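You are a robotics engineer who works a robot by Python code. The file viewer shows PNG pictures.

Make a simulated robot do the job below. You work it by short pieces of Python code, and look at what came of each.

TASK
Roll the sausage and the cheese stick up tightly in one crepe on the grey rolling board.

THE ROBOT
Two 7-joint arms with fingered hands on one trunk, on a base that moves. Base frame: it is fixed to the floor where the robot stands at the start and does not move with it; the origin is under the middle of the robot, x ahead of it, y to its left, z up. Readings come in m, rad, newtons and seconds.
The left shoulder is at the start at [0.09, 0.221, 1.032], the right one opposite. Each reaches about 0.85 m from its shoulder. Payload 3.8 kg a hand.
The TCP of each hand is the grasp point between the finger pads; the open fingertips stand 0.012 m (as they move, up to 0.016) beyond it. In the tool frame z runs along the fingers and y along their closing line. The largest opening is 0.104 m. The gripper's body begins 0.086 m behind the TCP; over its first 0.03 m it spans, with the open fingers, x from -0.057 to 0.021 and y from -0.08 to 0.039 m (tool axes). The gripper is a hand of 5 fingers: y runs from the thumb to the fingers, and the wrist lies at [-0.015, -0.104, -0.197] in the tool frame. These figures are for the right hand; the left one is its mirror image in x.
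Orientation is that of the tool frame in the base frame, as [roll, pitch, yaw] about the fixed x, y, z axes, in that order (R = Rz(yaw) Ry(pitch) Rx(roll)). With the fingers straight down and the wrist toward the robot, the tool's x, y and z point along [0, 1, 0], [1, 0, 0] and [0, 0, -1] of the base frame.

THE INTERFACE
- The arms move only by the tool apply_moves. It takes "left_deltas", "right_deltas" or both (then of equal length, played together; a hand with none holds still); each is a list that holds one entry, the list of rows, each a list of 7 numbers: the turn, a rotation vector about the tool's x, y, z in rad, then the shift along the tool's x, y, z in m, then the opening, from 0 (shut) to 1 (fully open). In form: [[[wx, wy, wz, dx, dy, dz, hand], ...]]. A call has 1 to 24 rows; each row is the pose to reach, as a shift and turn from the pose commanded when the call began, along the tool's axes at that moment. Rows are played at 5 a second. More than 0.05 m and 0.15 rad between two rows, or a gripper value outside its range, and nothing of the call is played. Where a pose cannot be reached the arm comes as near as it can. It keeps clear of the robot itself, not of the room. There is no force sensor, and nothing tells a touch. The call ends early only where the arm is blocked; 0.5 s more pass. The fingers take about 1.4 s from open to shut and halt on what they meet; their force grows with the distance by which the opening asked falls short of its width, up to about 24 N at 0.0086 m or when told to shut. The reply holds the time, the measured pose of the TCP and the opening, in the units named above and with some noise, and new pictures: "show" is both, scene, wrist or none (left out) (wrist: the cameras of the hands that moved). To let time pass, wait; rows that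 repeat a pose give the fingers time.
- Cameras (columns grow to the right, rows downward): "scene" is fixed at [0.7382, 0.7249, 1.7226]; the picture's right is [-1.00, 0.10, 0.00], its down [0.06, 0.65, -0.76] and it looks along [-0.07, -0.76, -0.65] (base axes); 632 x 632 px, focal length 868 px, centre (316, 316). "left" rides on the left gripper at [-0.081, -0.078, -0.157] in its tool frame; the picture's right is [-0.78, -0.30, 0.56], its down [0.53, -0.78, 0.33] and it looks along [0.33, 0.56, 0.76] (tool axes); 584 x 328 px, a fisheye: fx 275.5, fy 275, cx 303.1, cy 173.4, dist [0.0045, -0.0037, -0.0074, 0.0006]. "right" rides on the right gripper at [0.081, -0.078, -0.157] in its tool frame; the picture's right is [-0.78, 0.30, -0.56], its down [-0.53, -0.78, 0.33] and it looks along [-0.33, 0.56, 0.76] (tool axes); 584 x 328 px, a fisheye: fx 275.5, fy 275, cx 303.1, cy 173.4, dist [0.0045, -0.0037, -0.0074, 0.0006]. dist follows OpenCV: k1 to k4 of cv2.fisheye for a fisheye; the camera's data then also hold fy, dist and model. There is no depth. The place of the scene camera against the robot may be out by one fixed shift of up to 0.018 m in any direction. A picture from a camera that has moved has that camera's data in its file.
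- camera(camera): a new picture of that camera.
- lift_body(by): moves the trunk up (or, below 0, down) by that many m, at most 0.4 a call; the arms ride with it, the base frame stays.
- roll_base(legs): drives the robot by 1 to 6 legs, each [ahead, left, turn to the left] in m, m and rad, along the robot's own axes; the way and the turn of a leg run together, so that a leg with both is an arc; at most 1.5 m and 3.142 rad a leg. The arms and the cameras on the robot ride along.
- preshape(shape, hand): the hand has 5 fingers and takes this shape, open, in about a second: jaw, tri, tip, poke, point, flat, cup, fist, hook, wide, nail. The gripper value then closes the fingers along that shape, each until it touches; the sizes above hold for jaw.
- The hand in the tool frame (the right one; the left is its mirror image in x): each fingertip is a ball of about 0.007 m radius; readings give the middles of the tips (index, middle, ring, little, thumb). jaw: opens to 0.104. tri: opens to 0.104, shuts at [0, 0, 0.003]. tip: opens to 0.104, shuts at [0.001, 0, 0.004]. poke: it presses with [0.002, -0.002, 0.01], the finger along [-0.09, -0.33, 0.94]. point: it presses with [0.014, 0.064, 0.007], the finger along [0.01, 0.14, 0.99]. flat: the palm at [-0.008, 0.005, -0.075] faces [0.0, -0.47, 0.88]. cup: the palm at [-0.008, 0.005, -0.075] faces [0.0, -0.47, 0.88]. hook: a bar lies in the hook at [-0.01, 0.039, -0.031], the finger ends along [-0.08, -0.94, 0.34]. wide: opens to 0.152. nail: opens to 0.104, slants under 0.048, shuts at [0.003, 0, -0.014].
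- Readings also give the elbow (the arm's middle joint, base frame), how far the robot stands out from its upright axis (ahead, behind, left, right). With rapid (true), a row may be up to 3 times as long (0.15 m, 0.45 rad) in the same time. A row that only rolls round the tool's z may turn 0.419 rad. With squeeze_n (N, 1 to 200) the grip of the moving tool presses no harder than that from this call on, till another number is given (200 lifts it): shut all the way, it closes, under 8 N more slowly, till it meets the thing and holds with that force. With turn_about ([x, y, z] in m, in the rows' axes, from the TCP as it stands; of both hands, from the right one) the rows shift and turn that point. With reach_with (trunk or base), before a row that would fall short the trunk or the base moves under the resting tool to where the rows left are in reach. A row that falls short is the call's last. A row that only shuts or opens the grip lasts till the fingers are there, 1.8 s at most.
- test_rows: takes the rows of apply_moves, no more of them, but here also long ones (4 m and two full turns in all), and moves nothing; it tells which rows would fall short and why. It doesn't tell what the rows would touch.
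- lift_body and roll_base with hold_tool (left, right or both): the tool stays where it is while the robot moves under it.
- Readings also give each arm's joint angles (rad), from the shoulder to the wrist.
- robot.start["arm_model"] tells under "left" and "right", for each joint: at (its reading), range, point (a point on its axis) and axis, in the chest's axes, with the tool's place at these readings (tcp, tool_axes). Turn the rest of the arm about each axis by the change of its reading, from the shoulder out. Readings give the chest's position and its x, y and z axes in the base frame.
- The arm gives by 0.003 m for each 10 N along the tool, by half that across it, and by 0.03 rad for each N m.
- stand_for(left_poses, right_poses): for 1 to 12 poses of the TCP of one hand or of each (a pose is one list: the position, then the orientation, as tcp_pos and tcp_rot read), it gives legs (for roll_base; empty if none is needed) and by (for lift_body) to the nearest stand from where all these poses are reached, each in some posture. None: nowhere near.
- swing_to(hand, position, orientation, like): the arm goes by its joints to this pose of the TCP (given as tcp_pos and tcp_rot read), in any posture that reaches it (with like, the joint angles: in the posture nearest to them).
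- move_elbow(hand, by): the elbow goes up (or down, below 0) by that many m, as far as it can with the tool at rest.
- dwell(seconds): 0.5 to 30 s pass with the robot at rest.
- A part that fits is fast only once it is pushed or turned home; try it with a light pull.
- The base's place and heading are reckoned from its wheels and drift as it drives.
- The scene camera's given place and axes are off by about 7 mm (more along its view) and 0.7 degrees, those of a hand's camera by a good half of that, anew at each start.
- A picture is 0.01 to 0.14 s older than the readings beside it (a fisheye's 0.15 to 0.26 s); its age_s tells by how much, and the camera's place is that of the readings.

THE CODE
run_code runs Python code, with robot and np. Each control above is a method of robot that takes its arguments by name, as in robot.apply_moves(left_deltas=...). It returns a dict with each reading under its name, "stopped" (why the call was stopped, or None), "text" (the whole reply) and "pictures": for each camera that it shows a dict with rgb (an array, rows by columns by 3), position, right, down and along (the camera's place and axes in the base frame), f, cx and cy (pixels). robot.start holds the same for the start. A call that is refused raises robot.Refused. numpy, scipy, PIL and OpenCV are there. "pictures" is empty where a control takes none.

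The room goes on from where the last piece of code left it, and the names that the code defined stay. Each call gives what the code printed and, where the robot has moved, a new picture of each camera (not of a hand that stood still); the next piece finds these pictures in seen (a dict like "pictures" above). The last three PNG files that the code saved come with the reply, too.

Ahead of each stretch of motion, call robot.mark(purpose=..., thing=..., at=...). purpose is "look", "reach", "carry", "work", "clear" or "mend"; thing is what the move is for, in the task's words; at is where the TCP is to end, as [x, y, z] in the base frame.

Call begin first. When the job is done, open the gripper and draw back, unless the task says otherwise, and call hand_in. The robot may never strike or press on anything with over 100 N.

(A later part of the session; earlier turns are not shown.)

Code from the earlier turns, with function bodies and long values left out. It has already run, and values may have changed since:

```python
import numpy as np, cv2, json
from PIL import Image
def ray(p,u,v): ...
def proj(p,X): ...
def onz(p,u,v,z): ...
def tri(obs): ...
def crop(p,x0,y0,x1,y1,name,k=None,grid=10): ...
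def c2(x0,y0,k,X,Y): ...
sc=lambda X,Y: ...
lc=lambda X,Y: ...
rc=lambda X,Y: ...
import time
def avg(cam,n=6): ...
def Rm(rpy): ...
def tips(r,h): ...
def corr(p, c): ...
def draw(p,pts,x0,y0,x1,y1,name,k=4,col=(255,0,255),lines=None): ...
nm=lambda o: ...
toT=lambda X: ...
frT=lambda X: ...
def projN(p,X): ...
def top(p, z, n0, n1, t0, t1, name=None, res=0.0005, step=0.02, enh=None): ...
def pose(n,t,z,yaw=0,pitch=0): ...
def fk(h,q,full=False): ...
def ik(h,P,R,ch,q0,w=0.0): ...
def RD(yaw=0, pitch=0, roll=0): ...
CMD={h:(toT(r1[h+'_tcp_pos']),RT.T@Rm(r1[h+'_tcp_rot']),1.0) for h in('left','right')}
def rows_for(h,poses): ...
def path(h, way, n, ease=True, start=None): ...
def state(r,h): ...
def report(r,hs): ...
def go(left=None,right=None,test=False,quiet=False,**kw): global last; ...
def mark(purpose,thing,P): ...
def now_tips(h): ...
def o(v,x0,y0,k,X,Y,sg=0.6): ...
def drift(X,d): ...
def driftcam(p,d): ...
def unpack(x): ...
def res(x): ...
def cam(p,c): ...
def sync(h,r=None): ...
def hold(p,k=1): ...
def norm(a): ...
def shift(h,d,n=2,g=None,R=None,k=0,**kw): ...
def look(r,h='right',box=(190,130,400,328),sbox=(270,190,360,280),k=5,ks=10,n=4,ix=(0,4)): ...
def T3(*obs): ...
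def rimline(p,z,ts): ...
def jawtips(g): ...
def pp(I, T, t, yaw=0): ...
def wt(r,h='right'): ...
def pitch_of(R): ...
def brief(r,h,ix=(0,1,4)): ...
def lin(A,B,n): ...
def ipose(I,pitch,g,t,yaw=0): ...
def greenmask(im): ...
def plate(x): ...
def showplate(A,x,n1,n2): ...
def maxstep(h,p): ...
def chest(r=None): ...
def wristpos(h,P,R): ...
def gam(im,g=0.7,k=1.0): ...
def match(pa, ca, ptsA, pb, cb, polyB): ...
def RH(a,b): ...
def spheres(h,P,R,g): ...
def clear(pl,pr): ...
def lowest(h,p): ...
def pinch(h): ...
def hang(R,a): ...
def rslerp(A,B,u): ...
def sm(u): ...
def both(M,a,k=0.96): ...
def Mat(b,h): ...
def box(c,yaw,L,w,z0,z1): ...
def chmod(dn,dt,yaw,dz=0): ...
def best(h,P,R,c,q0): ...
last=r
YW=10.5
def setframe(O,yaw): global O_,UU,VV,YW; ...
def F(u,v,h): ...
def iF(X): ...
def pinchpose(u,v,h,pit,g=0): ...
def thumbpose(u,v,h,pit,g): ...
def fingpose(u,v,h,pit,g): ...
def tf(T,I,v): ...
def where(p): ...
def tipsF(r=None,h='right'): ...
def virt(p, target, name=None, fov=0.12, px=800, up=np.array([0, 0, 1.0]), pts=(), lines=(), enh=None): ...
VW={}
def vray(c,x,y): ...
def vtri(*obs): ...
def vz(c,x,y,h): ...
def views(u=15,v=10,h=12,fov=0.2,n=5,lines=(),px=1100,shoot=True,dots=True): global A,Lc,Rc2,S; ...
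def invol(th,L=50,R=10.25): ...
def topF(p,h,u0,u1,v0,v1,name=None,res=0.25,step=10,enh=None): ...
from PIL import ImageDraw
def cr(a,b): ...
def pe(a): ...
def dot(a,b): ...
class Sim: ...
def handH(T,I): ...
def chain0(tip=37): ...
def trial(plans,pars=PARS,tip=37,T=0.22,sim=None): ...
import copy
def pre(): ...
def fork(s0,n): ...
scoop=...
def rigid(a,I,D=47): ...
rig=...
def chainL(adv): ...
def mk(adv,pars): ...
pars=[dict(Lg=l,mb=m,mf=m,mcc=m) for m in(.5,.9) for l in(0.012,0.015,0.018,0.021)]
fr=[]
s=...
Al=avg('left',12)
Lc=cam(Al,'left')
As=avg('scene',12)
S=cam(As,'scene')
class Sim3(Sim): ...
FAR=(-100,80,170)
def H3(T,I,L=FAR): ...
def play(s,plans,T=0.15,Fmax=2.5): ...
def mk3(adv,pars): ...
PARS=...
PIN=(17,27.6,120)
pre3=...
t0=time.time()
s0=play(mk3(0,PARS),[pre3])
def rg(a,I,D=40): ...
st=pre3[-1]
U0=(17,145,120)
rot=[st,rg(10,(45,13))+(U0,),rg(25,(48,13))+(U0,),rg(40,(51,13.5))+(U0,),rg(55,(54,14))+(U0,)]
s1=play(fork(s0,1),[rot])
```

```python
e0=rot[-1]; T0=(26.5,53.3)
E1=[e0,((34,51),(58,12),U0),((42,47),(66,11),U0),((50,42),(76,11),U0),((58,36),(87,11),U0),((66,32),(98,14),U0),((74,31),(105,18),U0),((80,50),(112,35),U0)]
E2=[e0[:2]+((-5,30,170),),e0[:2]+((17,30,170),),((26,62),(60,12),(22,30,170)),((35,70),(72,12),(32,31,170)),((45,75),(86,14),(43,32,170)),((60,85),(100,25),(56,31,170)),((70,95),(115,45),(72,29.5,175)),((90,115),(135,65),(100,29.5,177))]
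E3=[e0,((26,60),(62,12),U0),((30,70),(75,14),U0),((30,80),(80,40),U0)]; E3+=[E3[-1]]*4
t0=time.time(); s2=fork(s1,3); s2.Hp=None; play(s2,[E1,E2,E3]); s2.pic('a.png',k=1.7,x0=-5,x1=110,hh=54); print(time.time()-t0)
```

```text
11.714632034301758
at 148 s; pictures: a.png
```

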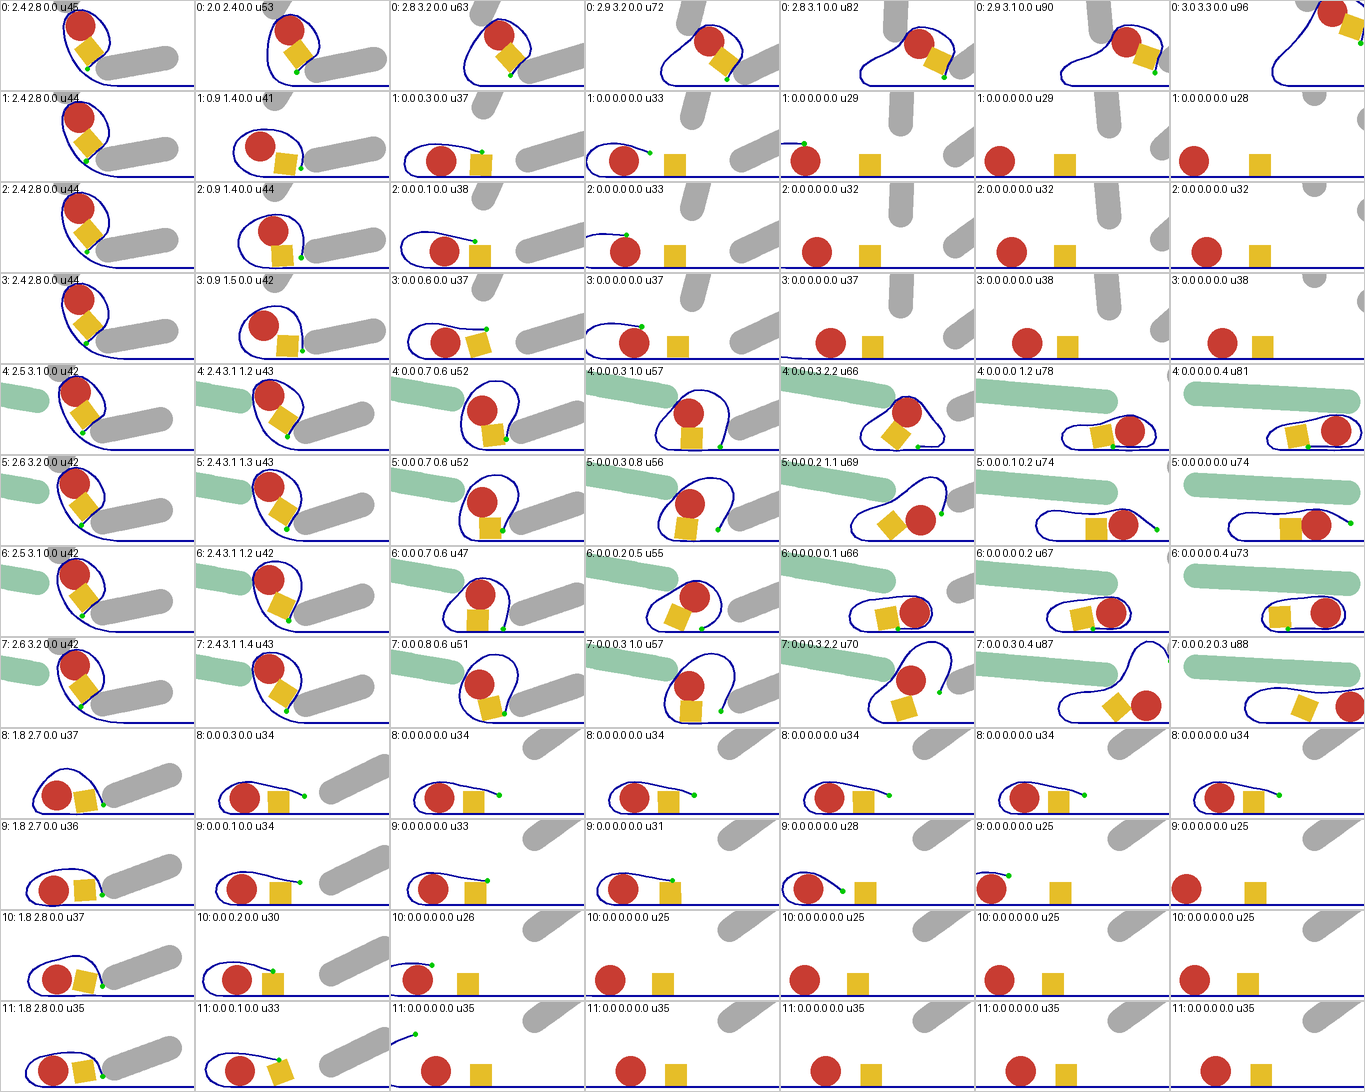

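```python
def gd(u,h,pit=-45,D=66): a=np.radians(-pit); return ((u-D*np.cos(a),h+D*np.sin(a)),(u,h))
def LP(u,h=26.6,ang=174,u0=20): return (u,h-0.5*(u-u0)*np.tan(np.radians(180-ang)),ang)
def S1(gu,gh,k=1.0,dl=0):
    pl=[gd(66,30)+((20,28.4,174),),gd(56,27)+(LP(20),),gd(49,20)+(LP(20),),gd(gu,gh[0])+(LP(20),)]
    for i,x in enumerate((5,10,15,21)): pl.append(gd(gu+k*x+dl*(i+1)/4,gh[1])+(LP(20+2*x),))
    pl+=[gd(gu+50,30)+(LP(20+2*30,27.5),),gd(gu+90,60)+(LP(20+2*42,28),)]
    return pl
plans=[S1(47,(11,10.5)),S1(48,(16,10.5),dl=2),S1(47,(11,10.5),dl=-3)]
t0=time.time(); s=play(mk3(0,PARS*3),plans); s.pic('a.png',k=1.9,x0=-35,x1=45,hh=42,follow=True); print(time.time()-t0)
```

```text
13.806432962417603
at 148 s; pictures: a.png
```

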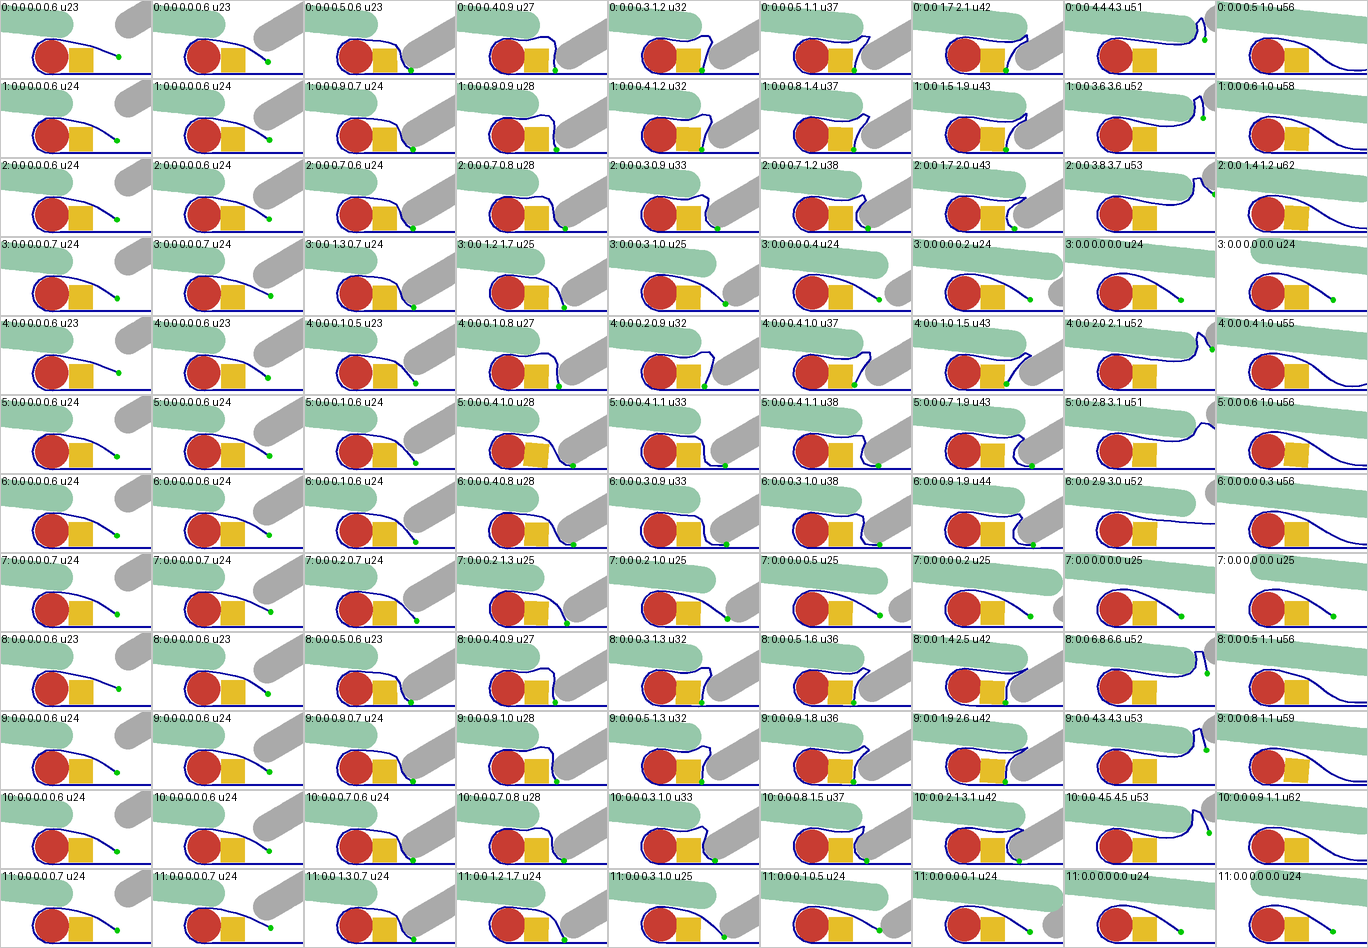

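```python
def C(u,h,ang,L=0.035): return [u/1e3,h/1e3,np.radians(ang),L,0.007]
OFF=C(-200,200,90)
def playC(s,plans,T=0.15,Fmax=99):
    n=s.B//len(plans); Hs=[np.array([np.array(pl[i],float) for pl in plans for _ in range(n)]) for i in range(len(plans[0]))]
    for i,(a,b) in enumerate(zip(Hs[:-1],Hs[1:])): s.run(a,b,T[i] if hasattr(T,'__len__') else T,Fmax=Fmax)
    return s
def tumble(th,c0,psi,Q=(37.5,2),pr=1.2):
    t=np.radians(th); c=c0+8*(t-np.radians(psi)); ex=max(c-12.6,0); c=min(c,12.6); n=t-ex/8
    p=np.array(Q)+np.array([-c*np.cos(t)+12.6*np.sin(t),c*np.sin(t)+12.6*np.cos(t)])+(9-pr)*np.array([np.sin(n),np.cos(n)])
    return p
def edgep(th,n0,psi,Q=(37.5,2),pr=1.0):
    t=np.radians(th); n=np.radians(n0+psi); return np.array(Q)+12.6*np.array([np.sin(t),np.cos(t)])+(9-pr)*np.array([np.sin(n),np.cos(n)])
def Lp(x,up=0): return C(19+2*x,26.2+up-x*np.tan(np.radians(6)),174,0.09)
plans=[]
for c0,kp in((4,0.3),(1,0.3)):
    pl=[[OFF,C(37.5-c0,32,70),C(19,28.4,174,.09)],[OFF,C(*tumble(0,c0,0),70),Lp(0)]]
    for th,x in((25,2),(50,5),(75,9)): pl.append([OFF,C(*tumble(th,c0,kp*th),70-kp*th),Lp(x)])
    pl+=[[OFF,C(62,12,45),Lp(13)],[OFF,C(85,20,45),Lp(19)],[OFF,C(120,45,45),Lp(30,1)]]
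    plans.append(pl)
pl=[[OFF,C(43,32,70),C(19,28.4,174,.09)],[OFF,C(*edgep(0,35,0),70),Lp(0)]]
for th,x in((15,1),(30,3),(45,5)): pl.append([OFF,C(*edgep(th,35,th*.6),70-.6*th),Lp(x)])
pl+=[[OFF,C(60,10.5,43),Lp(11)],[OFF,C(85,20,43),Lp(19)],[OFF,C(120,45,43),Lp(30,1)]]
plans.append(pl)
t0=time.time(); s=playC(mk3(0,PARS*3),plans); s.pic('a.png',k=2.1,x0=-35,x1=50,hh=40,follow=True); print(time.time()-t0)
```

```text
12.928520679473877
at 148 s; pictures: a.png
```

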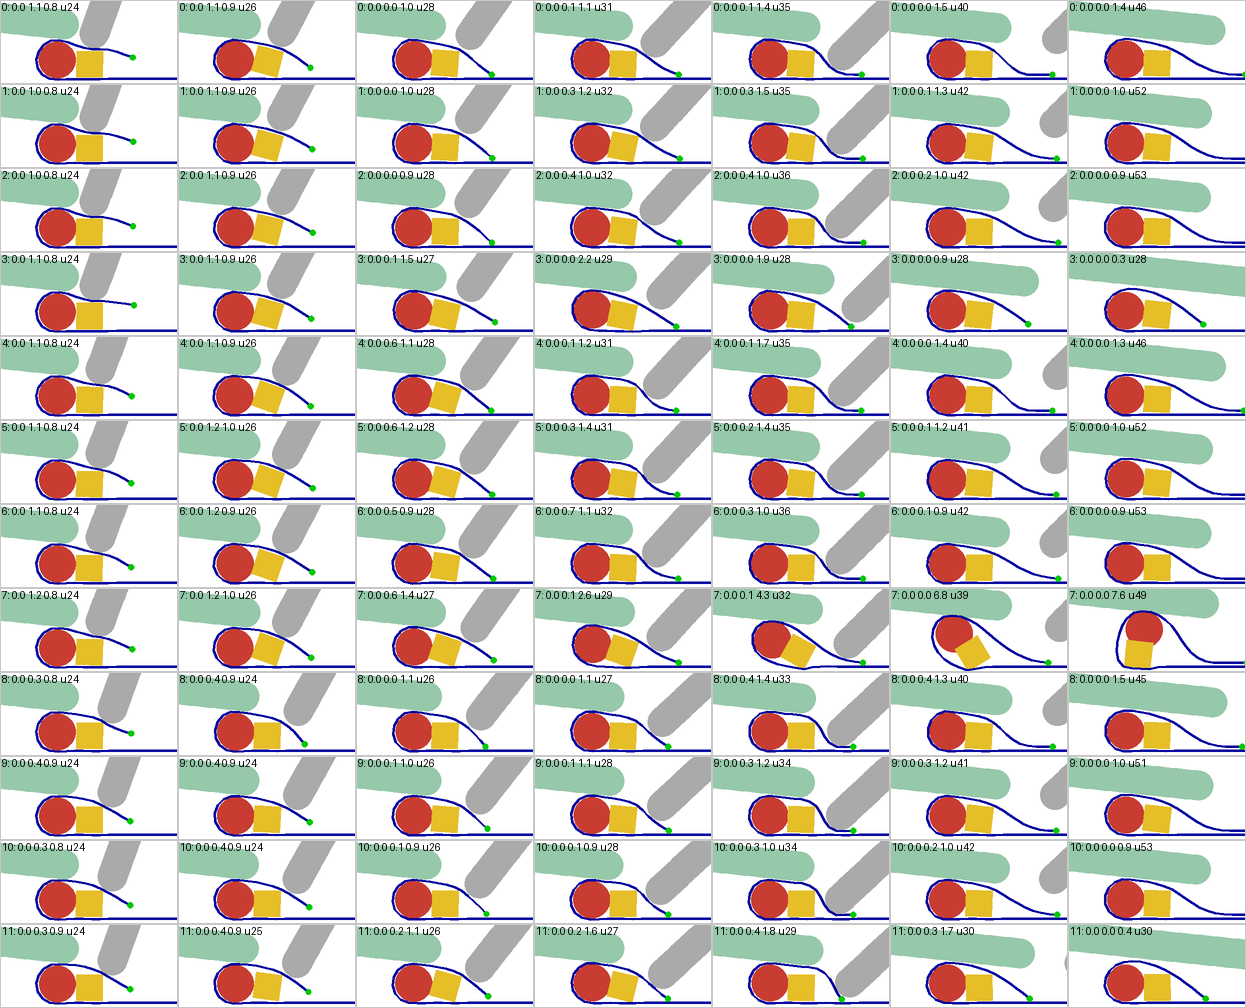

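```python
def resamp(pts):
    pts=np.array(pts,float);L=np.r_[0,np.cumsum(np.linalg.norm(np.diff(pts,axis=0),axis=1))];n=int(L[-1]/4)+1;q=L[-1]-4*np.arange(n)[::-1]
    return np.stack([np.interp(q,L,pts[:,0]),np.interp(q,L,pts[:,1])],1)/1000
def mkS(ell,pars):
    pts=[(141,1),(7,1)]+[(7-7.5*np.sin(a),8.5-7.5*np.cos(a)) for a in np.linspace(0,np.radians(165),14)[1:]]+[(24.8,20.3),(27.3,20.6),(27.3+ell,20.6)]
    return Sim3(pars,resamp(pts),np.array([0.0273,0.0108]),np.array([0.012,0.0083]))
def sph(phi,x,pr=1.5): a=np.radians(phi); return np.array([27.3+x,10.75])+(17.75-pr)*np.array([np.sin(a),np.cos(a)])
def Lq(x,up=0): return C(25+2*x,26+up-x*np.tan(np.radians(6)),174,0.09)
def planB(phi0,phis,kp=0.0,pr=1.5):
    pl=[[OFF,C(*(sph(phi0,0)+[6,12]),60),C(25,28.4,174,.09)],[OFF,C(*(sph(phi0,0)+[3,6]),60),Lq(0)],[OFF,C(*sph(phi0,0,pr),60),Lq(0)]]
    for phi in phis:
        th=np.radians(phi-phi0)*(1+8/9.75*(1-kp)); x=9.75*th
        pl.append([OFF,C(*sph(phi,x,pr),60-kp*(phi-phi0)),Lq(x)])
    pl+=[[OFF,C(*(sph(phi,x+14)),45),Lq(x+6)],[OFF,C(*(sph(phi,x+40)+[0,10]),45),Lq(x+14,1)],[OFF,C(*(sph(phi,x+80)+[0,30]),45),Lq(x+26,2)]]
    return pl
t0=time.time()
for ell,nm in((16,'a.png'),(22,'b.png')):
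    s=playC(mkS(ell,PARS*2),[planB(55,(68,80,93),.3),planB(70,(78,86,94),.3)]); s.pic(nm,k=2.0,x0=-35,x1=45,hh=40,follow=True)
print(time.time()-t0)
```

```text
23.12364935874939
at 148 s; pictures: a.png, b.png
```

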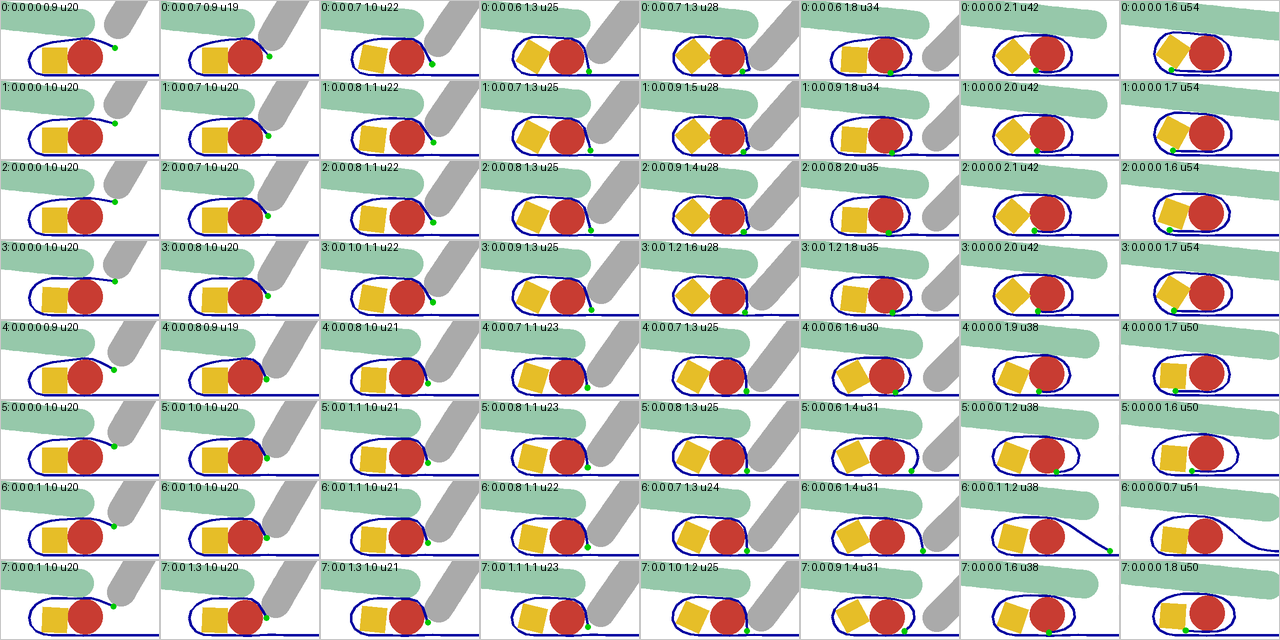

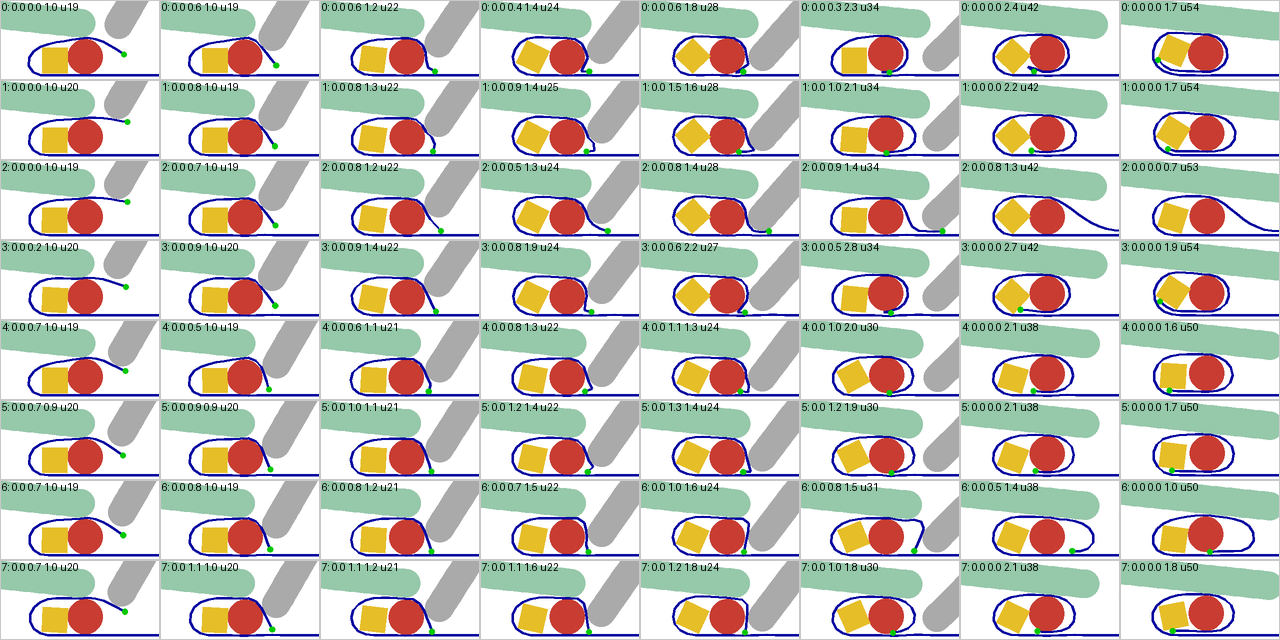

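```python
t0=time.time()
def mkC(cut,pars):
    X=chainL(0)[:-cut] if cut else chainL(0); return Sim3(pars,X,np.array([0.016,0.0108]),np.array([0.0312,0.0083]))
def planC(path_):
    pl=[[OFF,C(47,34,60),C(19,28.4,174,.09)],[OFF,C(45,27,60),Lp(0)]]
    for u,h,x in path_: pl.append([OFF,C(u,h,55),Lp(x)])
    pl+=[[OFF,C(u+13,10.5,45),Lp(x+6)],[OFF,C(u+40,20,45),Lp(x+14,1)],[OFF,C(u+80,45,45),Lp(x+26,2)]]
    return pl
s=playC(mkC(2,PARS*2),[planC([(42,20,0),(47,17,2.5),(50,13.5,5),(53,10,8)]),planC([(43,18,0),(45,15,2),(46.5,12,4),(48,9.5,7)])]); s.pic('a.png',k=2.0,x0=-35,x1=45,hh=40,follow=True)
pl=planB(55,(68,80,93),.3); xs=(pl[-1][2][0]*1000-25)/2
def Lr(x,up): return C(25+2*x,27.5+up,180,0.2)
pl[-1][2]=Lr(xs,1)
for x in(55,70,85,100,112): pl.append([OFF,C(400,100,45),Lr(x,1+3*(x-40)/60)])
pl+=[[OFF,C(400,100,45),Lr(112,30)]]*3
s=playC(mkS(16,PARS),[pl],T=[.15]*8+[.25]*8); s.pic('b.png',frs=range(7,16),k=1.9,x0=-35,x1=45,hh=45,follow=True); print(time.time()-t0)
```

```text
36.37180685997009
at 148 s; pictures: a.png, b.png
```

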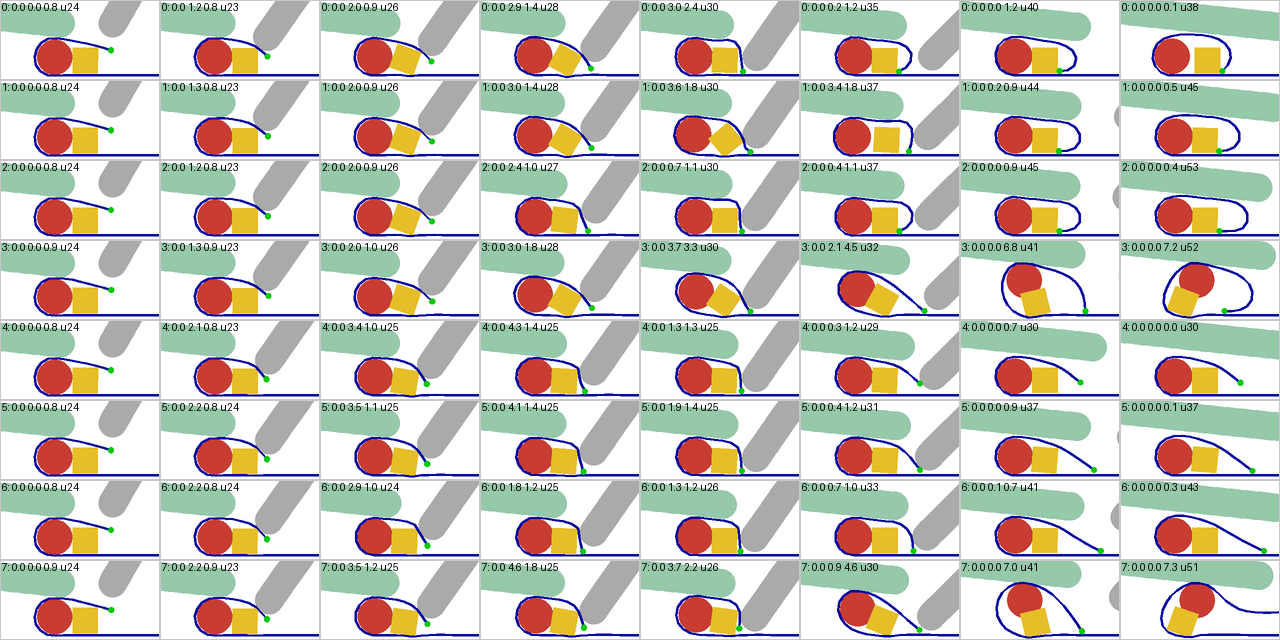

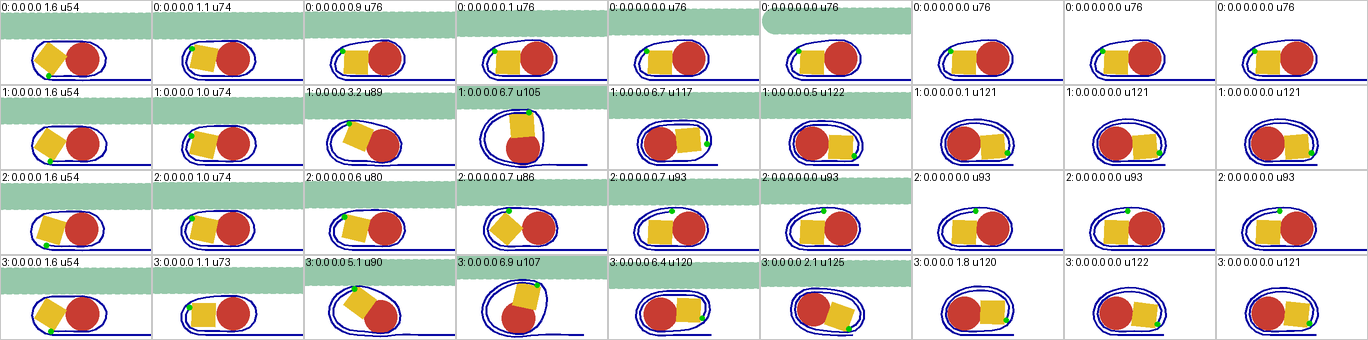

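```python
way=[fingpose(40,-4,30,-25,0),pinchpose(12,-5,46,-12),pinchpose(-12,-6,46,15),pinchpose(-33,-6,34,38),pinchpose(-43,-6,19,48)]
p=path('right',way,17); print(maxstep('right',p)); t=go(right=p,test=True)
if 'every row is in reach' in t['text']:
    mark('mend','crepe',way[-1][0])
    r=go(right=hold(p,1)); print(tipsF())
    views(u=10)
```

```text
(np.float64(0.011711829622812335), 0.10559429748919709)
every row is in reach
right fingertips at the last pose, as now bent (base frame): [[0.759, -0.179, 0.851], [0.758, -0.198, 0.85], [0.751, -0.214, 0.851], [0.742, -0.228, 0.861], [0.751, -0.187, 0.845]]
right TCP [0.7752 0.0043 0.8504] err mm [ 0.8  0.2 -0.6] rot err [-0.001  0.003 -0.003] gap 0.0 q [0.087, 1.073, -0.803, 2.213, -0.958, -1.042, 1.794] elbow [ 0.44 -0.34  1.01]
   tips [[0.0068, 0.0044, 0.0045], [-0.0123, 0.0031, 0.0032], [-0.0279, -0.0005, 0.0006], [-0.0423, 0.0018, -0.0115], [-0.0006, -0.0058, 0.0031]]
t 151.8 stopped None chest [0.2878, 0.0307, 1.1713]
real s 26.0
[[-38.5, 0.9, 20.9], [-40.4, -18.2, 20.8], [-44.8, -33.8, 19.9], [-52.2, -48.2, 29.8], [-46.4, -6.5, 14.3]]
at 156 s; pictures: scene, right, a.png, b.png, c.png
```

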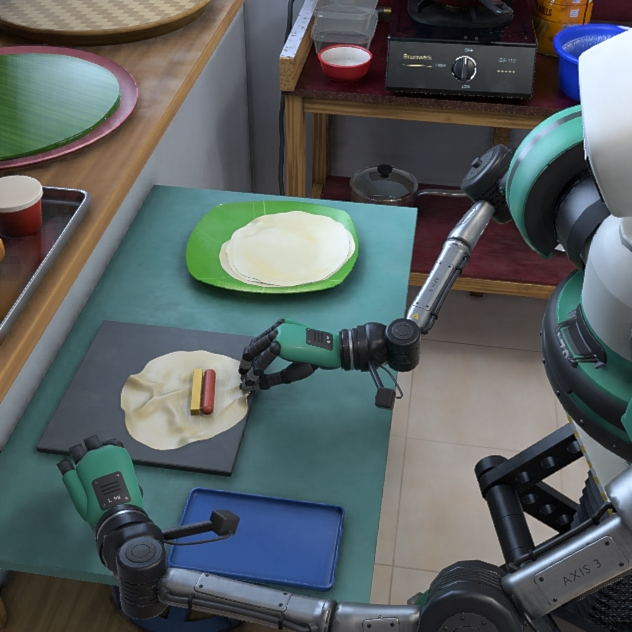

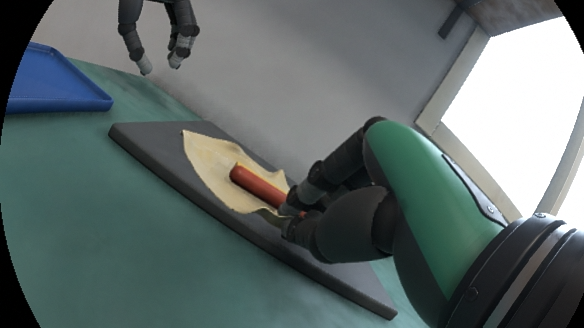

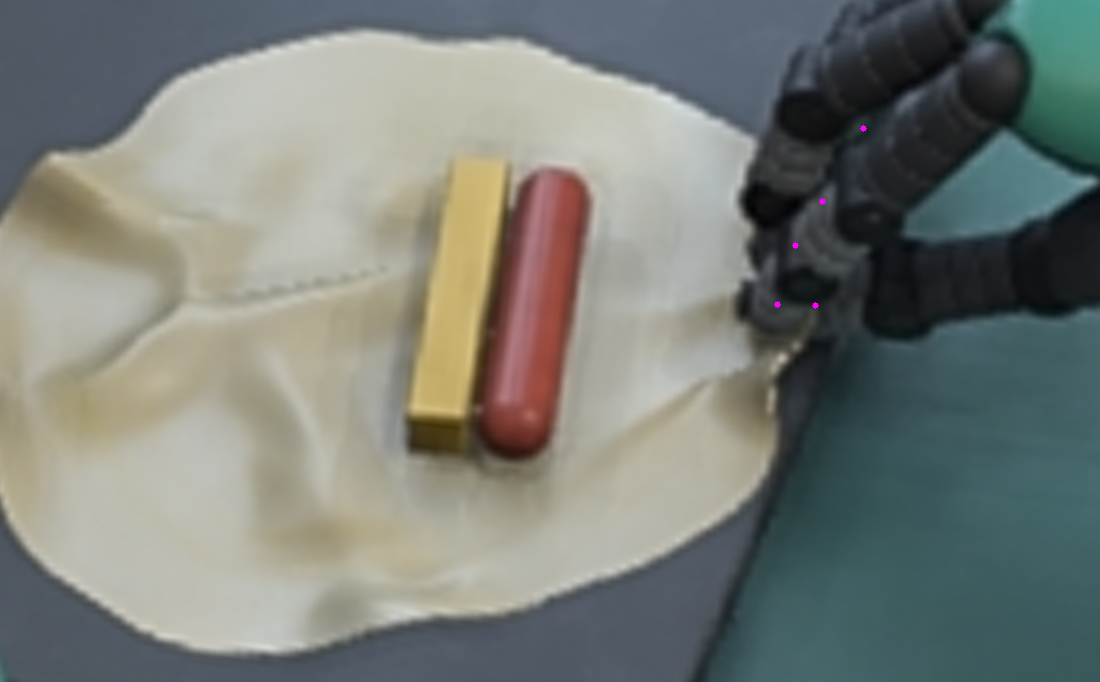

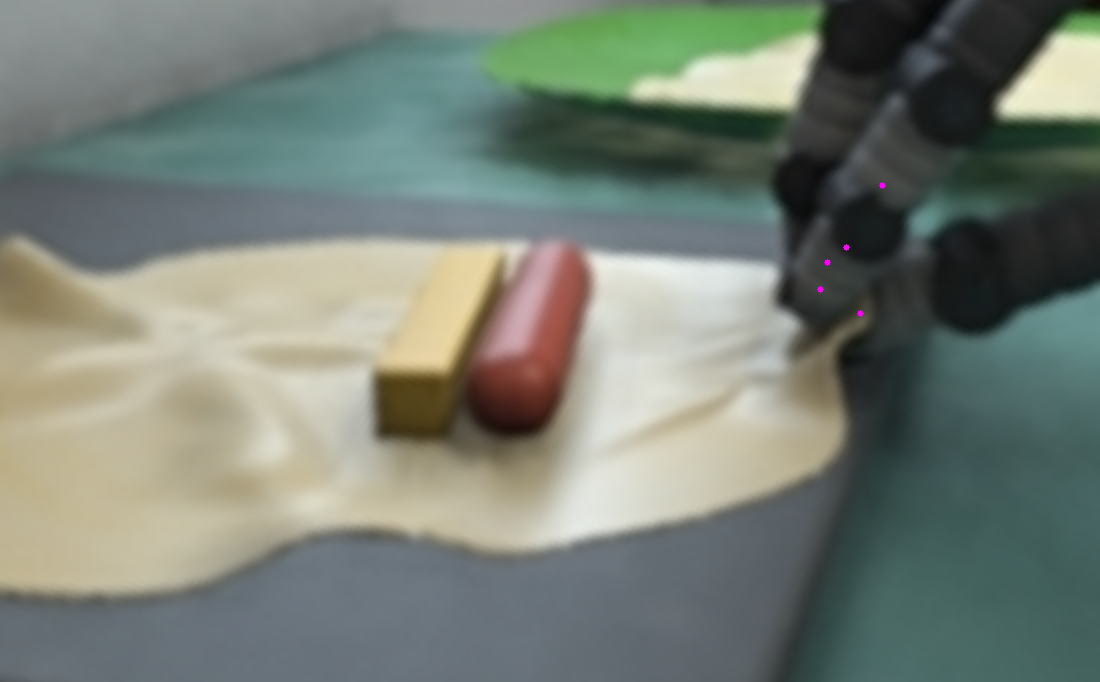

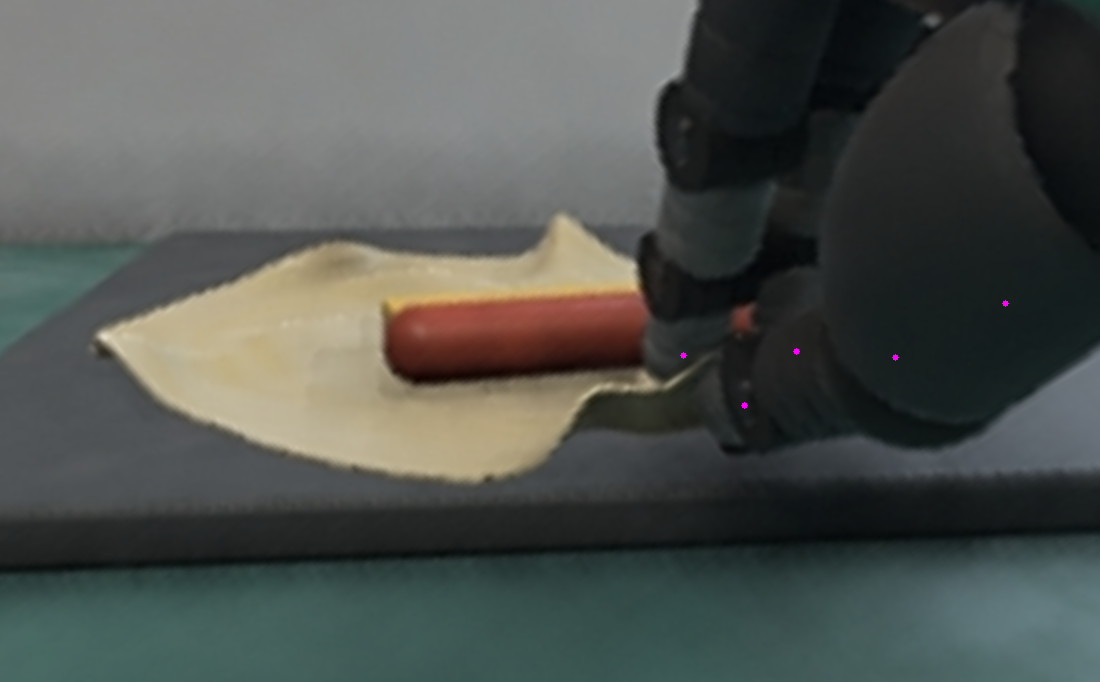

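```python
print('L top front',vtri(('s',409,414),('l',377,373)),'L top rear',vtri(('s',466,417),('l',451,375)))
print('R top front',vtri(('s',455,160),('l',443,248)),'R top rear',vtri(('s',508,162),('l',503,250)))
print('saus L',vtri(('s',516,423),('l',511,390)),'R',vtri(('s',555,202),('l',557,272)))
print([vz('s',x,y,14.5) for x,y in((409,414),(466,417),(455,160),(508,162))],[vz('s',x,y,10.8) for x,y in((516,423),(555,202))])
topF(S,14.5,-60,60,-70,70,'a.png',res=0.14);
def lpose(u,v,h,g,tilt=0,pit=0,yaw=-90): # tip-centre midpoint at (u,v,h)
    R=RD(YW+yaw,pit,tilt); return (F(u,v,h)-R@np.array([0,0,0.004]),R,g)
ch=chest(); qL=np.array(last['left_joint angles'])
for tilt in(0,6,10,15):
    a=lpose(29,-2,10.5,0.9,tilt); b=lpose(-2,-3,10.5,0.9,tilt); c=lpose(29,-2,45,0.9,tilt)
    print(tilt,wristpos('left',*a[:2]),[np.round(best('left',*q[:2],ch,qL)[0],2) for q in(a,)],[np.round(best('left',*q[:2],ch,qL)[1]*1000,1) for q in(a,c)],clear(a,CMD['right']),clear(b,CMD['right']))
```

```text
L top front (array([36.2, 38.3, 14.4]), [0.5, 0.5]) L top rear (array([23.9, 37.4, 14.2]), [0.5, 0.5])
R top front (array([ 38.7, -40.6,  15.4]), [0.2, 0.2]) R top rear (array([ 26.5, -42.2,  14.9]), [0.2, 0.2])
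saus L (array([13.8, 34.9, 11.1]), [0.2, 0.2]) R (array([ 14.2, -32.5,  13.2]), [0.5, 0.5])
[array([36.7, 38.6, 14.5]), array([24.4, 37.8, 14.5]), array([ 38.6, -41.6,  14.5]), array([ 26.7, -42.6,  14.5])] [array([14. , 34.6, 10.8]), array([ 15. , -35. ,  10.8])]
0 [0.8429 0.1266 1.0412] [array([ 1.44, -0.4 , -1.51,  0.31,  1.93, -1.02, -1.13])] [np.float64(5.7), np.float64(2.9)] (0.051, 2, 1) (0.025, 2, 1)
6 [0.8221 0.1228 1.0417] [array([ 1.42, -0.31, -1.49,  0.52,  1.79, -0.94, -1.03])] [np.float64(0.5), np.float64(0.3)] (0.046, 9, 5) (0.019, 7, 5)
10 [0.8083 0.1202 1.0408] [array([ 1.41, -0.23, -1.5 ,  0.69,  1.68, -0.87, -0.94])] [np.float64(0.2), np.float64(0.1)] (0.039, 9, 5) (0.014, 9, 5)
15 [0.7912 0.117  1.0382] [array([ 1.39, -0.16, -1.5 ,  0.85,  1.53, -0.81, -0.84])] [np.float64(0.1), np.float64(0.1)] (0.031, 9, 5) (0.007, 9, 5)
at 156 s; pictures: a.png
```

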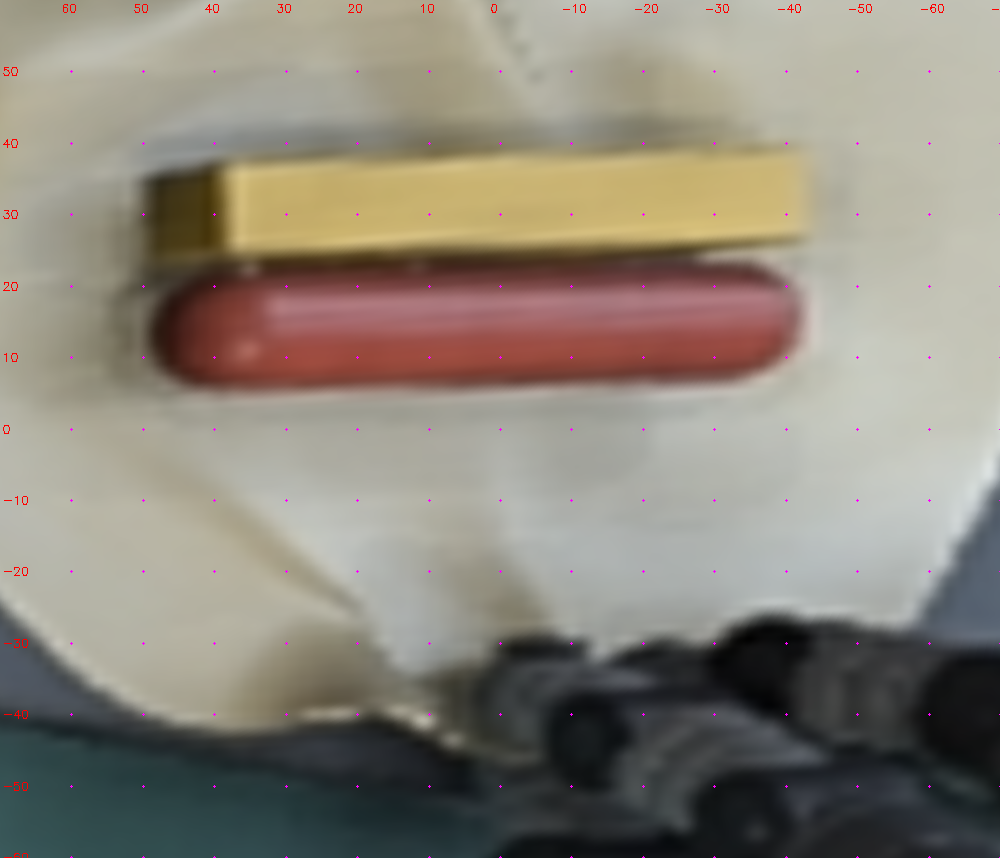

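```python
G0=lpose(29.6,-1.9,12,0.88,8,yaw=-88.4)
a=lpose(29.8,-1.9,34,0.88,8,yaw=-88.4)
p=path('left',[(F(70,120,68),RD(-66,26,4),0.55),(F(36,25,60),RD(-76,5,8),0.88),a],16)
print(maxstep('left',p)); t=go(left=p,test=True)
print([clear(q,CMD['right'])[0] for q in p]); print([lowest('left',q)[0] for q in p])
if 'every row is in reach' in t['text']:
    mark('mend','cheese stick',G0[0])
    r=go(left=hold(p,1)); print(tipsF(h='left'))
    A={c:avg(c,5) for c in ('scene','left','right')}
    S=cam(A['scene'],'scene');Lc=cam(A['left'],'left');Rc2=cam(A['right'],'right')
    T_=wt(last,'left'); ln=[[x,x-[0,0,0.022]] for x in T_[[0,1,4]]]
    for c,p_,nm in(('s',S,'a.png'),('l',Lc,'b.png'),('r',Rc2,'c.png')): _,VW[c]=virt(p_,F(28,0,20),nm,fov=0.2,px=1100,pts=T_,lines=ln)
```

```text
(np.float64(0.018270953616238532), 0.07174280309508164)
every row is in reach
left fingertips at the last pose, as now bent (base frame): [[0.822, -0.204, 0.864], [0.839, -0.204, 0.866], [0.855, -0.205, 0.873], [0.869, -0.208, 0.887], [0.829, -0.169, 0.866]]
[0.208, 0.2, 0.189, 0.176, 0.161, 0.145, 0.128, 0.111, 0.095, 0.082, 0.072, 0.067, 0.062, 0.058, 0.054, 0.052]
[0.855, 0.857, 0.861, 0.864, 0.868, 0.87, 0.871, 0.872, 0.873, 0.873, 0.874, 0.874, 0.874, 0.869, 0.862, 0.855]
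left TCP [0.8493 0.0199 0.868 ] err mm [ 2.  -1.8  0.3] rot err [-0.004  0.001  0.005] gap 0.0932 q [1.435, -0.244, -1.438, 0.67, 1.653, -0.939, -0.888] elbow [0.54 0.3  1.1 ]
   tips [[-0.0061, 0.0532, 0.0033], [0.0106, 0.0535, 0.004], [0.0279, 0.053, 0.0001], [0.043, 0.0512, -0.0166], [0.0007, -0.0536, 0.0029]]
t 159.4 stopped None chest [0.2881, 0.0307, 1.1709]
real s 22.4
[[27.0, -57.5, 34.4], [43.6, -57.2, 36.0], [60.2, -56.1, 42.2], [72.8, -53.9, 60.8], [30.2, 49.5, 35.3]]
at 159 s; pictures: scene, left, a.png, b.png, c.png
```

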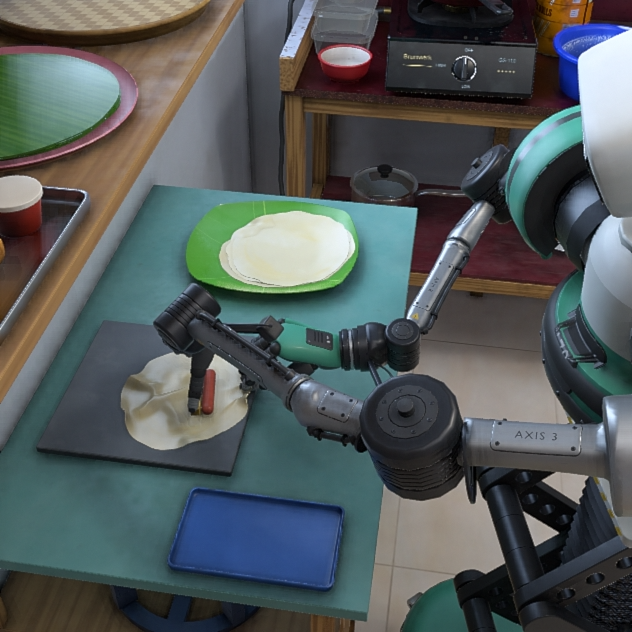

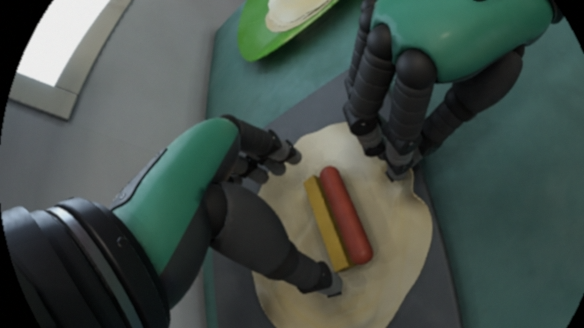

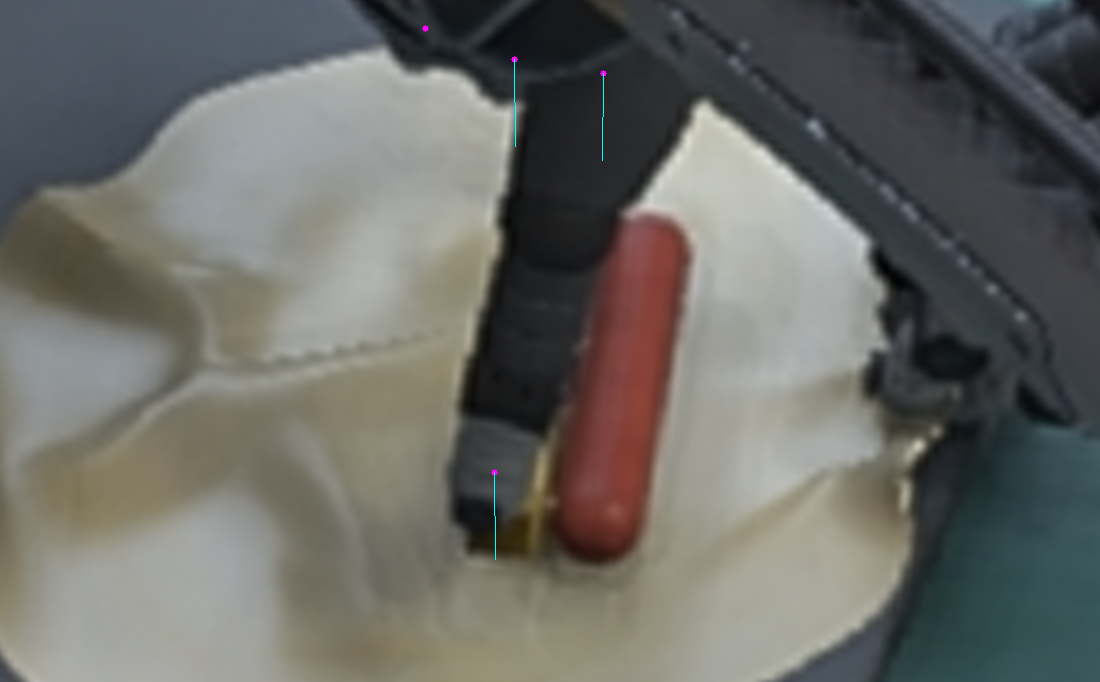

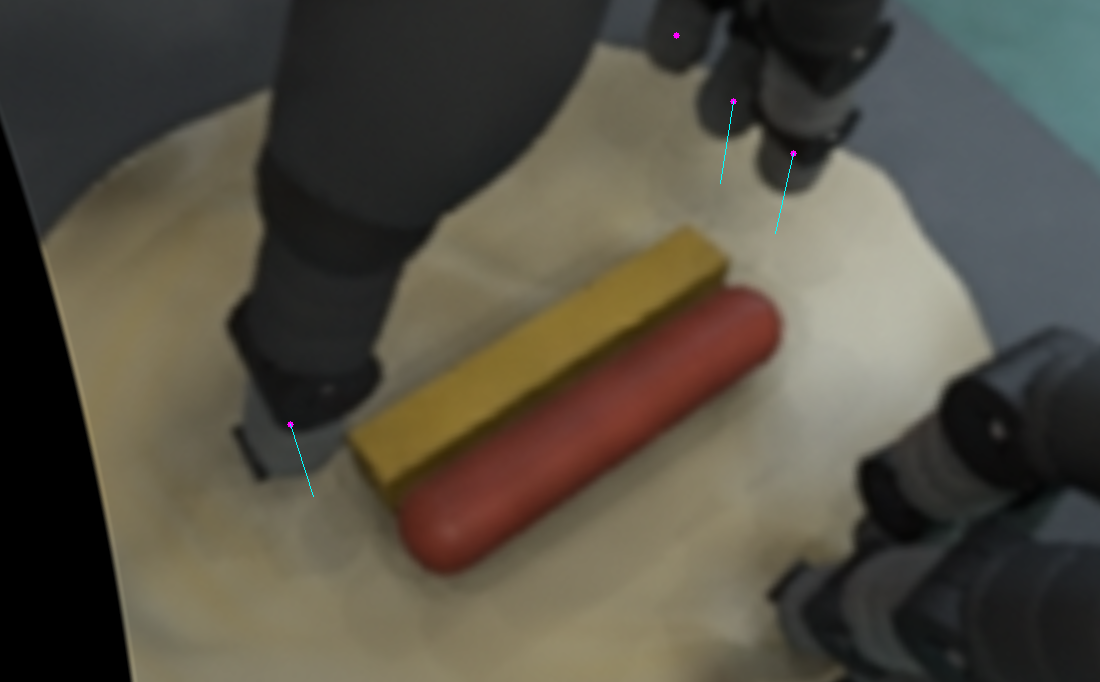

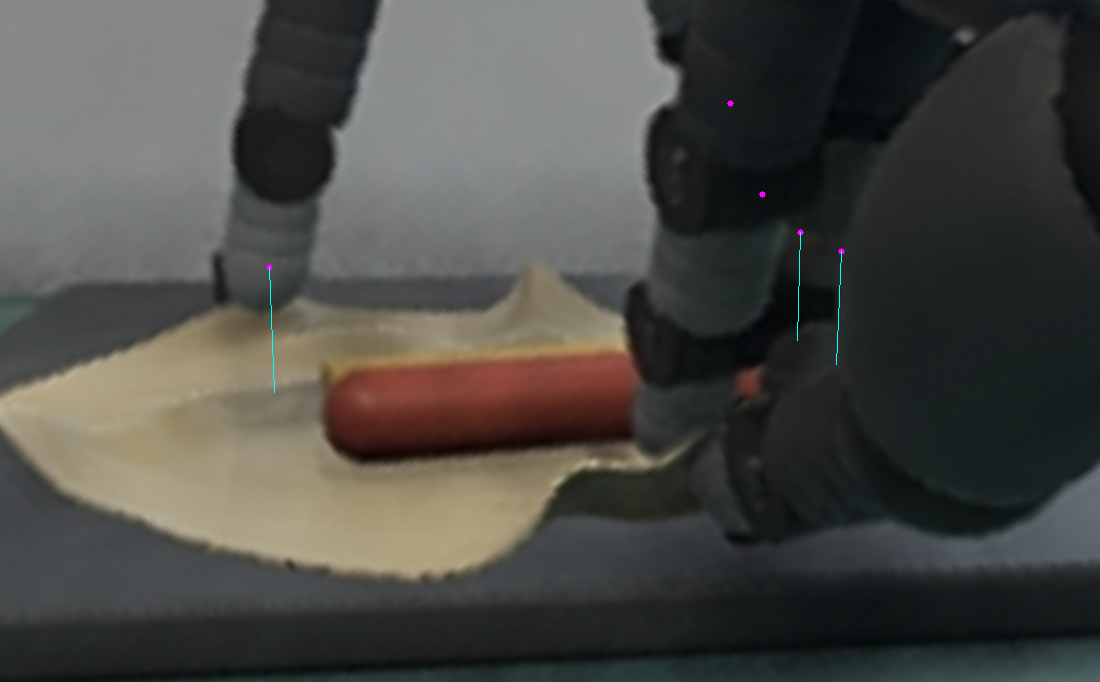

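```python
cs=[vz('l',x,y,14.5) for x,y in((349,437),(388,483),(690,226),(728,262))]; print(cs)
cc=np.mean(cs,0); T_=np.array(tipsF(h='left')); mid=((T_[0]+T_[1])/2+T_[4])/2; print(cc,mid)
P,R,g=CMD['left']; d=cc-mid; d[0]+=0.5*0; print(d)
G1=(P+UU*d[0]/1000+VV*d[1]/1000+[0,0,(12-mid[2])/1000],R,0.88); print(iF(G1[0]),iF(G0[0]))
p=path('left',[G1],4); r=go(left=hold(p,1),quiet=True); print(tipsF(h='left'))
r=go(left=[(G1[0],R,0.68)],quiet=True,squeeze_n=4); print(tipsF(h='left'),last['left_finger_gap'])
A={c:avg(c,4) for c in ('scene','left','right')}
S=cam(A['scene'],'scene');Lc=cam(A['left'],'left');Rc2=cam(A['right'],'right')
for c,p_,nm in(('l',Lc,'b.png'),('r',Rc2,'c.png')): _,VW[c]=virt(p_,F(28,0,15),nm,fov=0.17,px=1100,pts=wt(last,'left'))
```

```text
[array([35.9, 38.6, 14.5]), array([23.8, 38.2, 14.5]), array([ 37.7, -43.4,  14.5]), array([ 25.7, -42.8,  14.5])]
[30.775 -2.35  14.5  ] [32.75  -3.925 35.25 ]
[ -1.975   1.575 -20.75 ]
[27.3 -0.3 14.7] [29.  -1.9 16. ]
[[25.6, -53.2, 11.9], [42.2, -54.1, 14.3], [58.8, -53.0, 20.5], [71.4, -50.7, 39.1], [28.8, 52.6, 13.4]]
[[25.8, -47.1, 12.3], [42.0, -45.7, 14.0], [58.6, -43.8, 19.7], [70.2, -44.0, 34.9], [28.2, 47.9, 13.8]] 0.075
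at 162 s; pictures: scene, left, b.png, c.png
```

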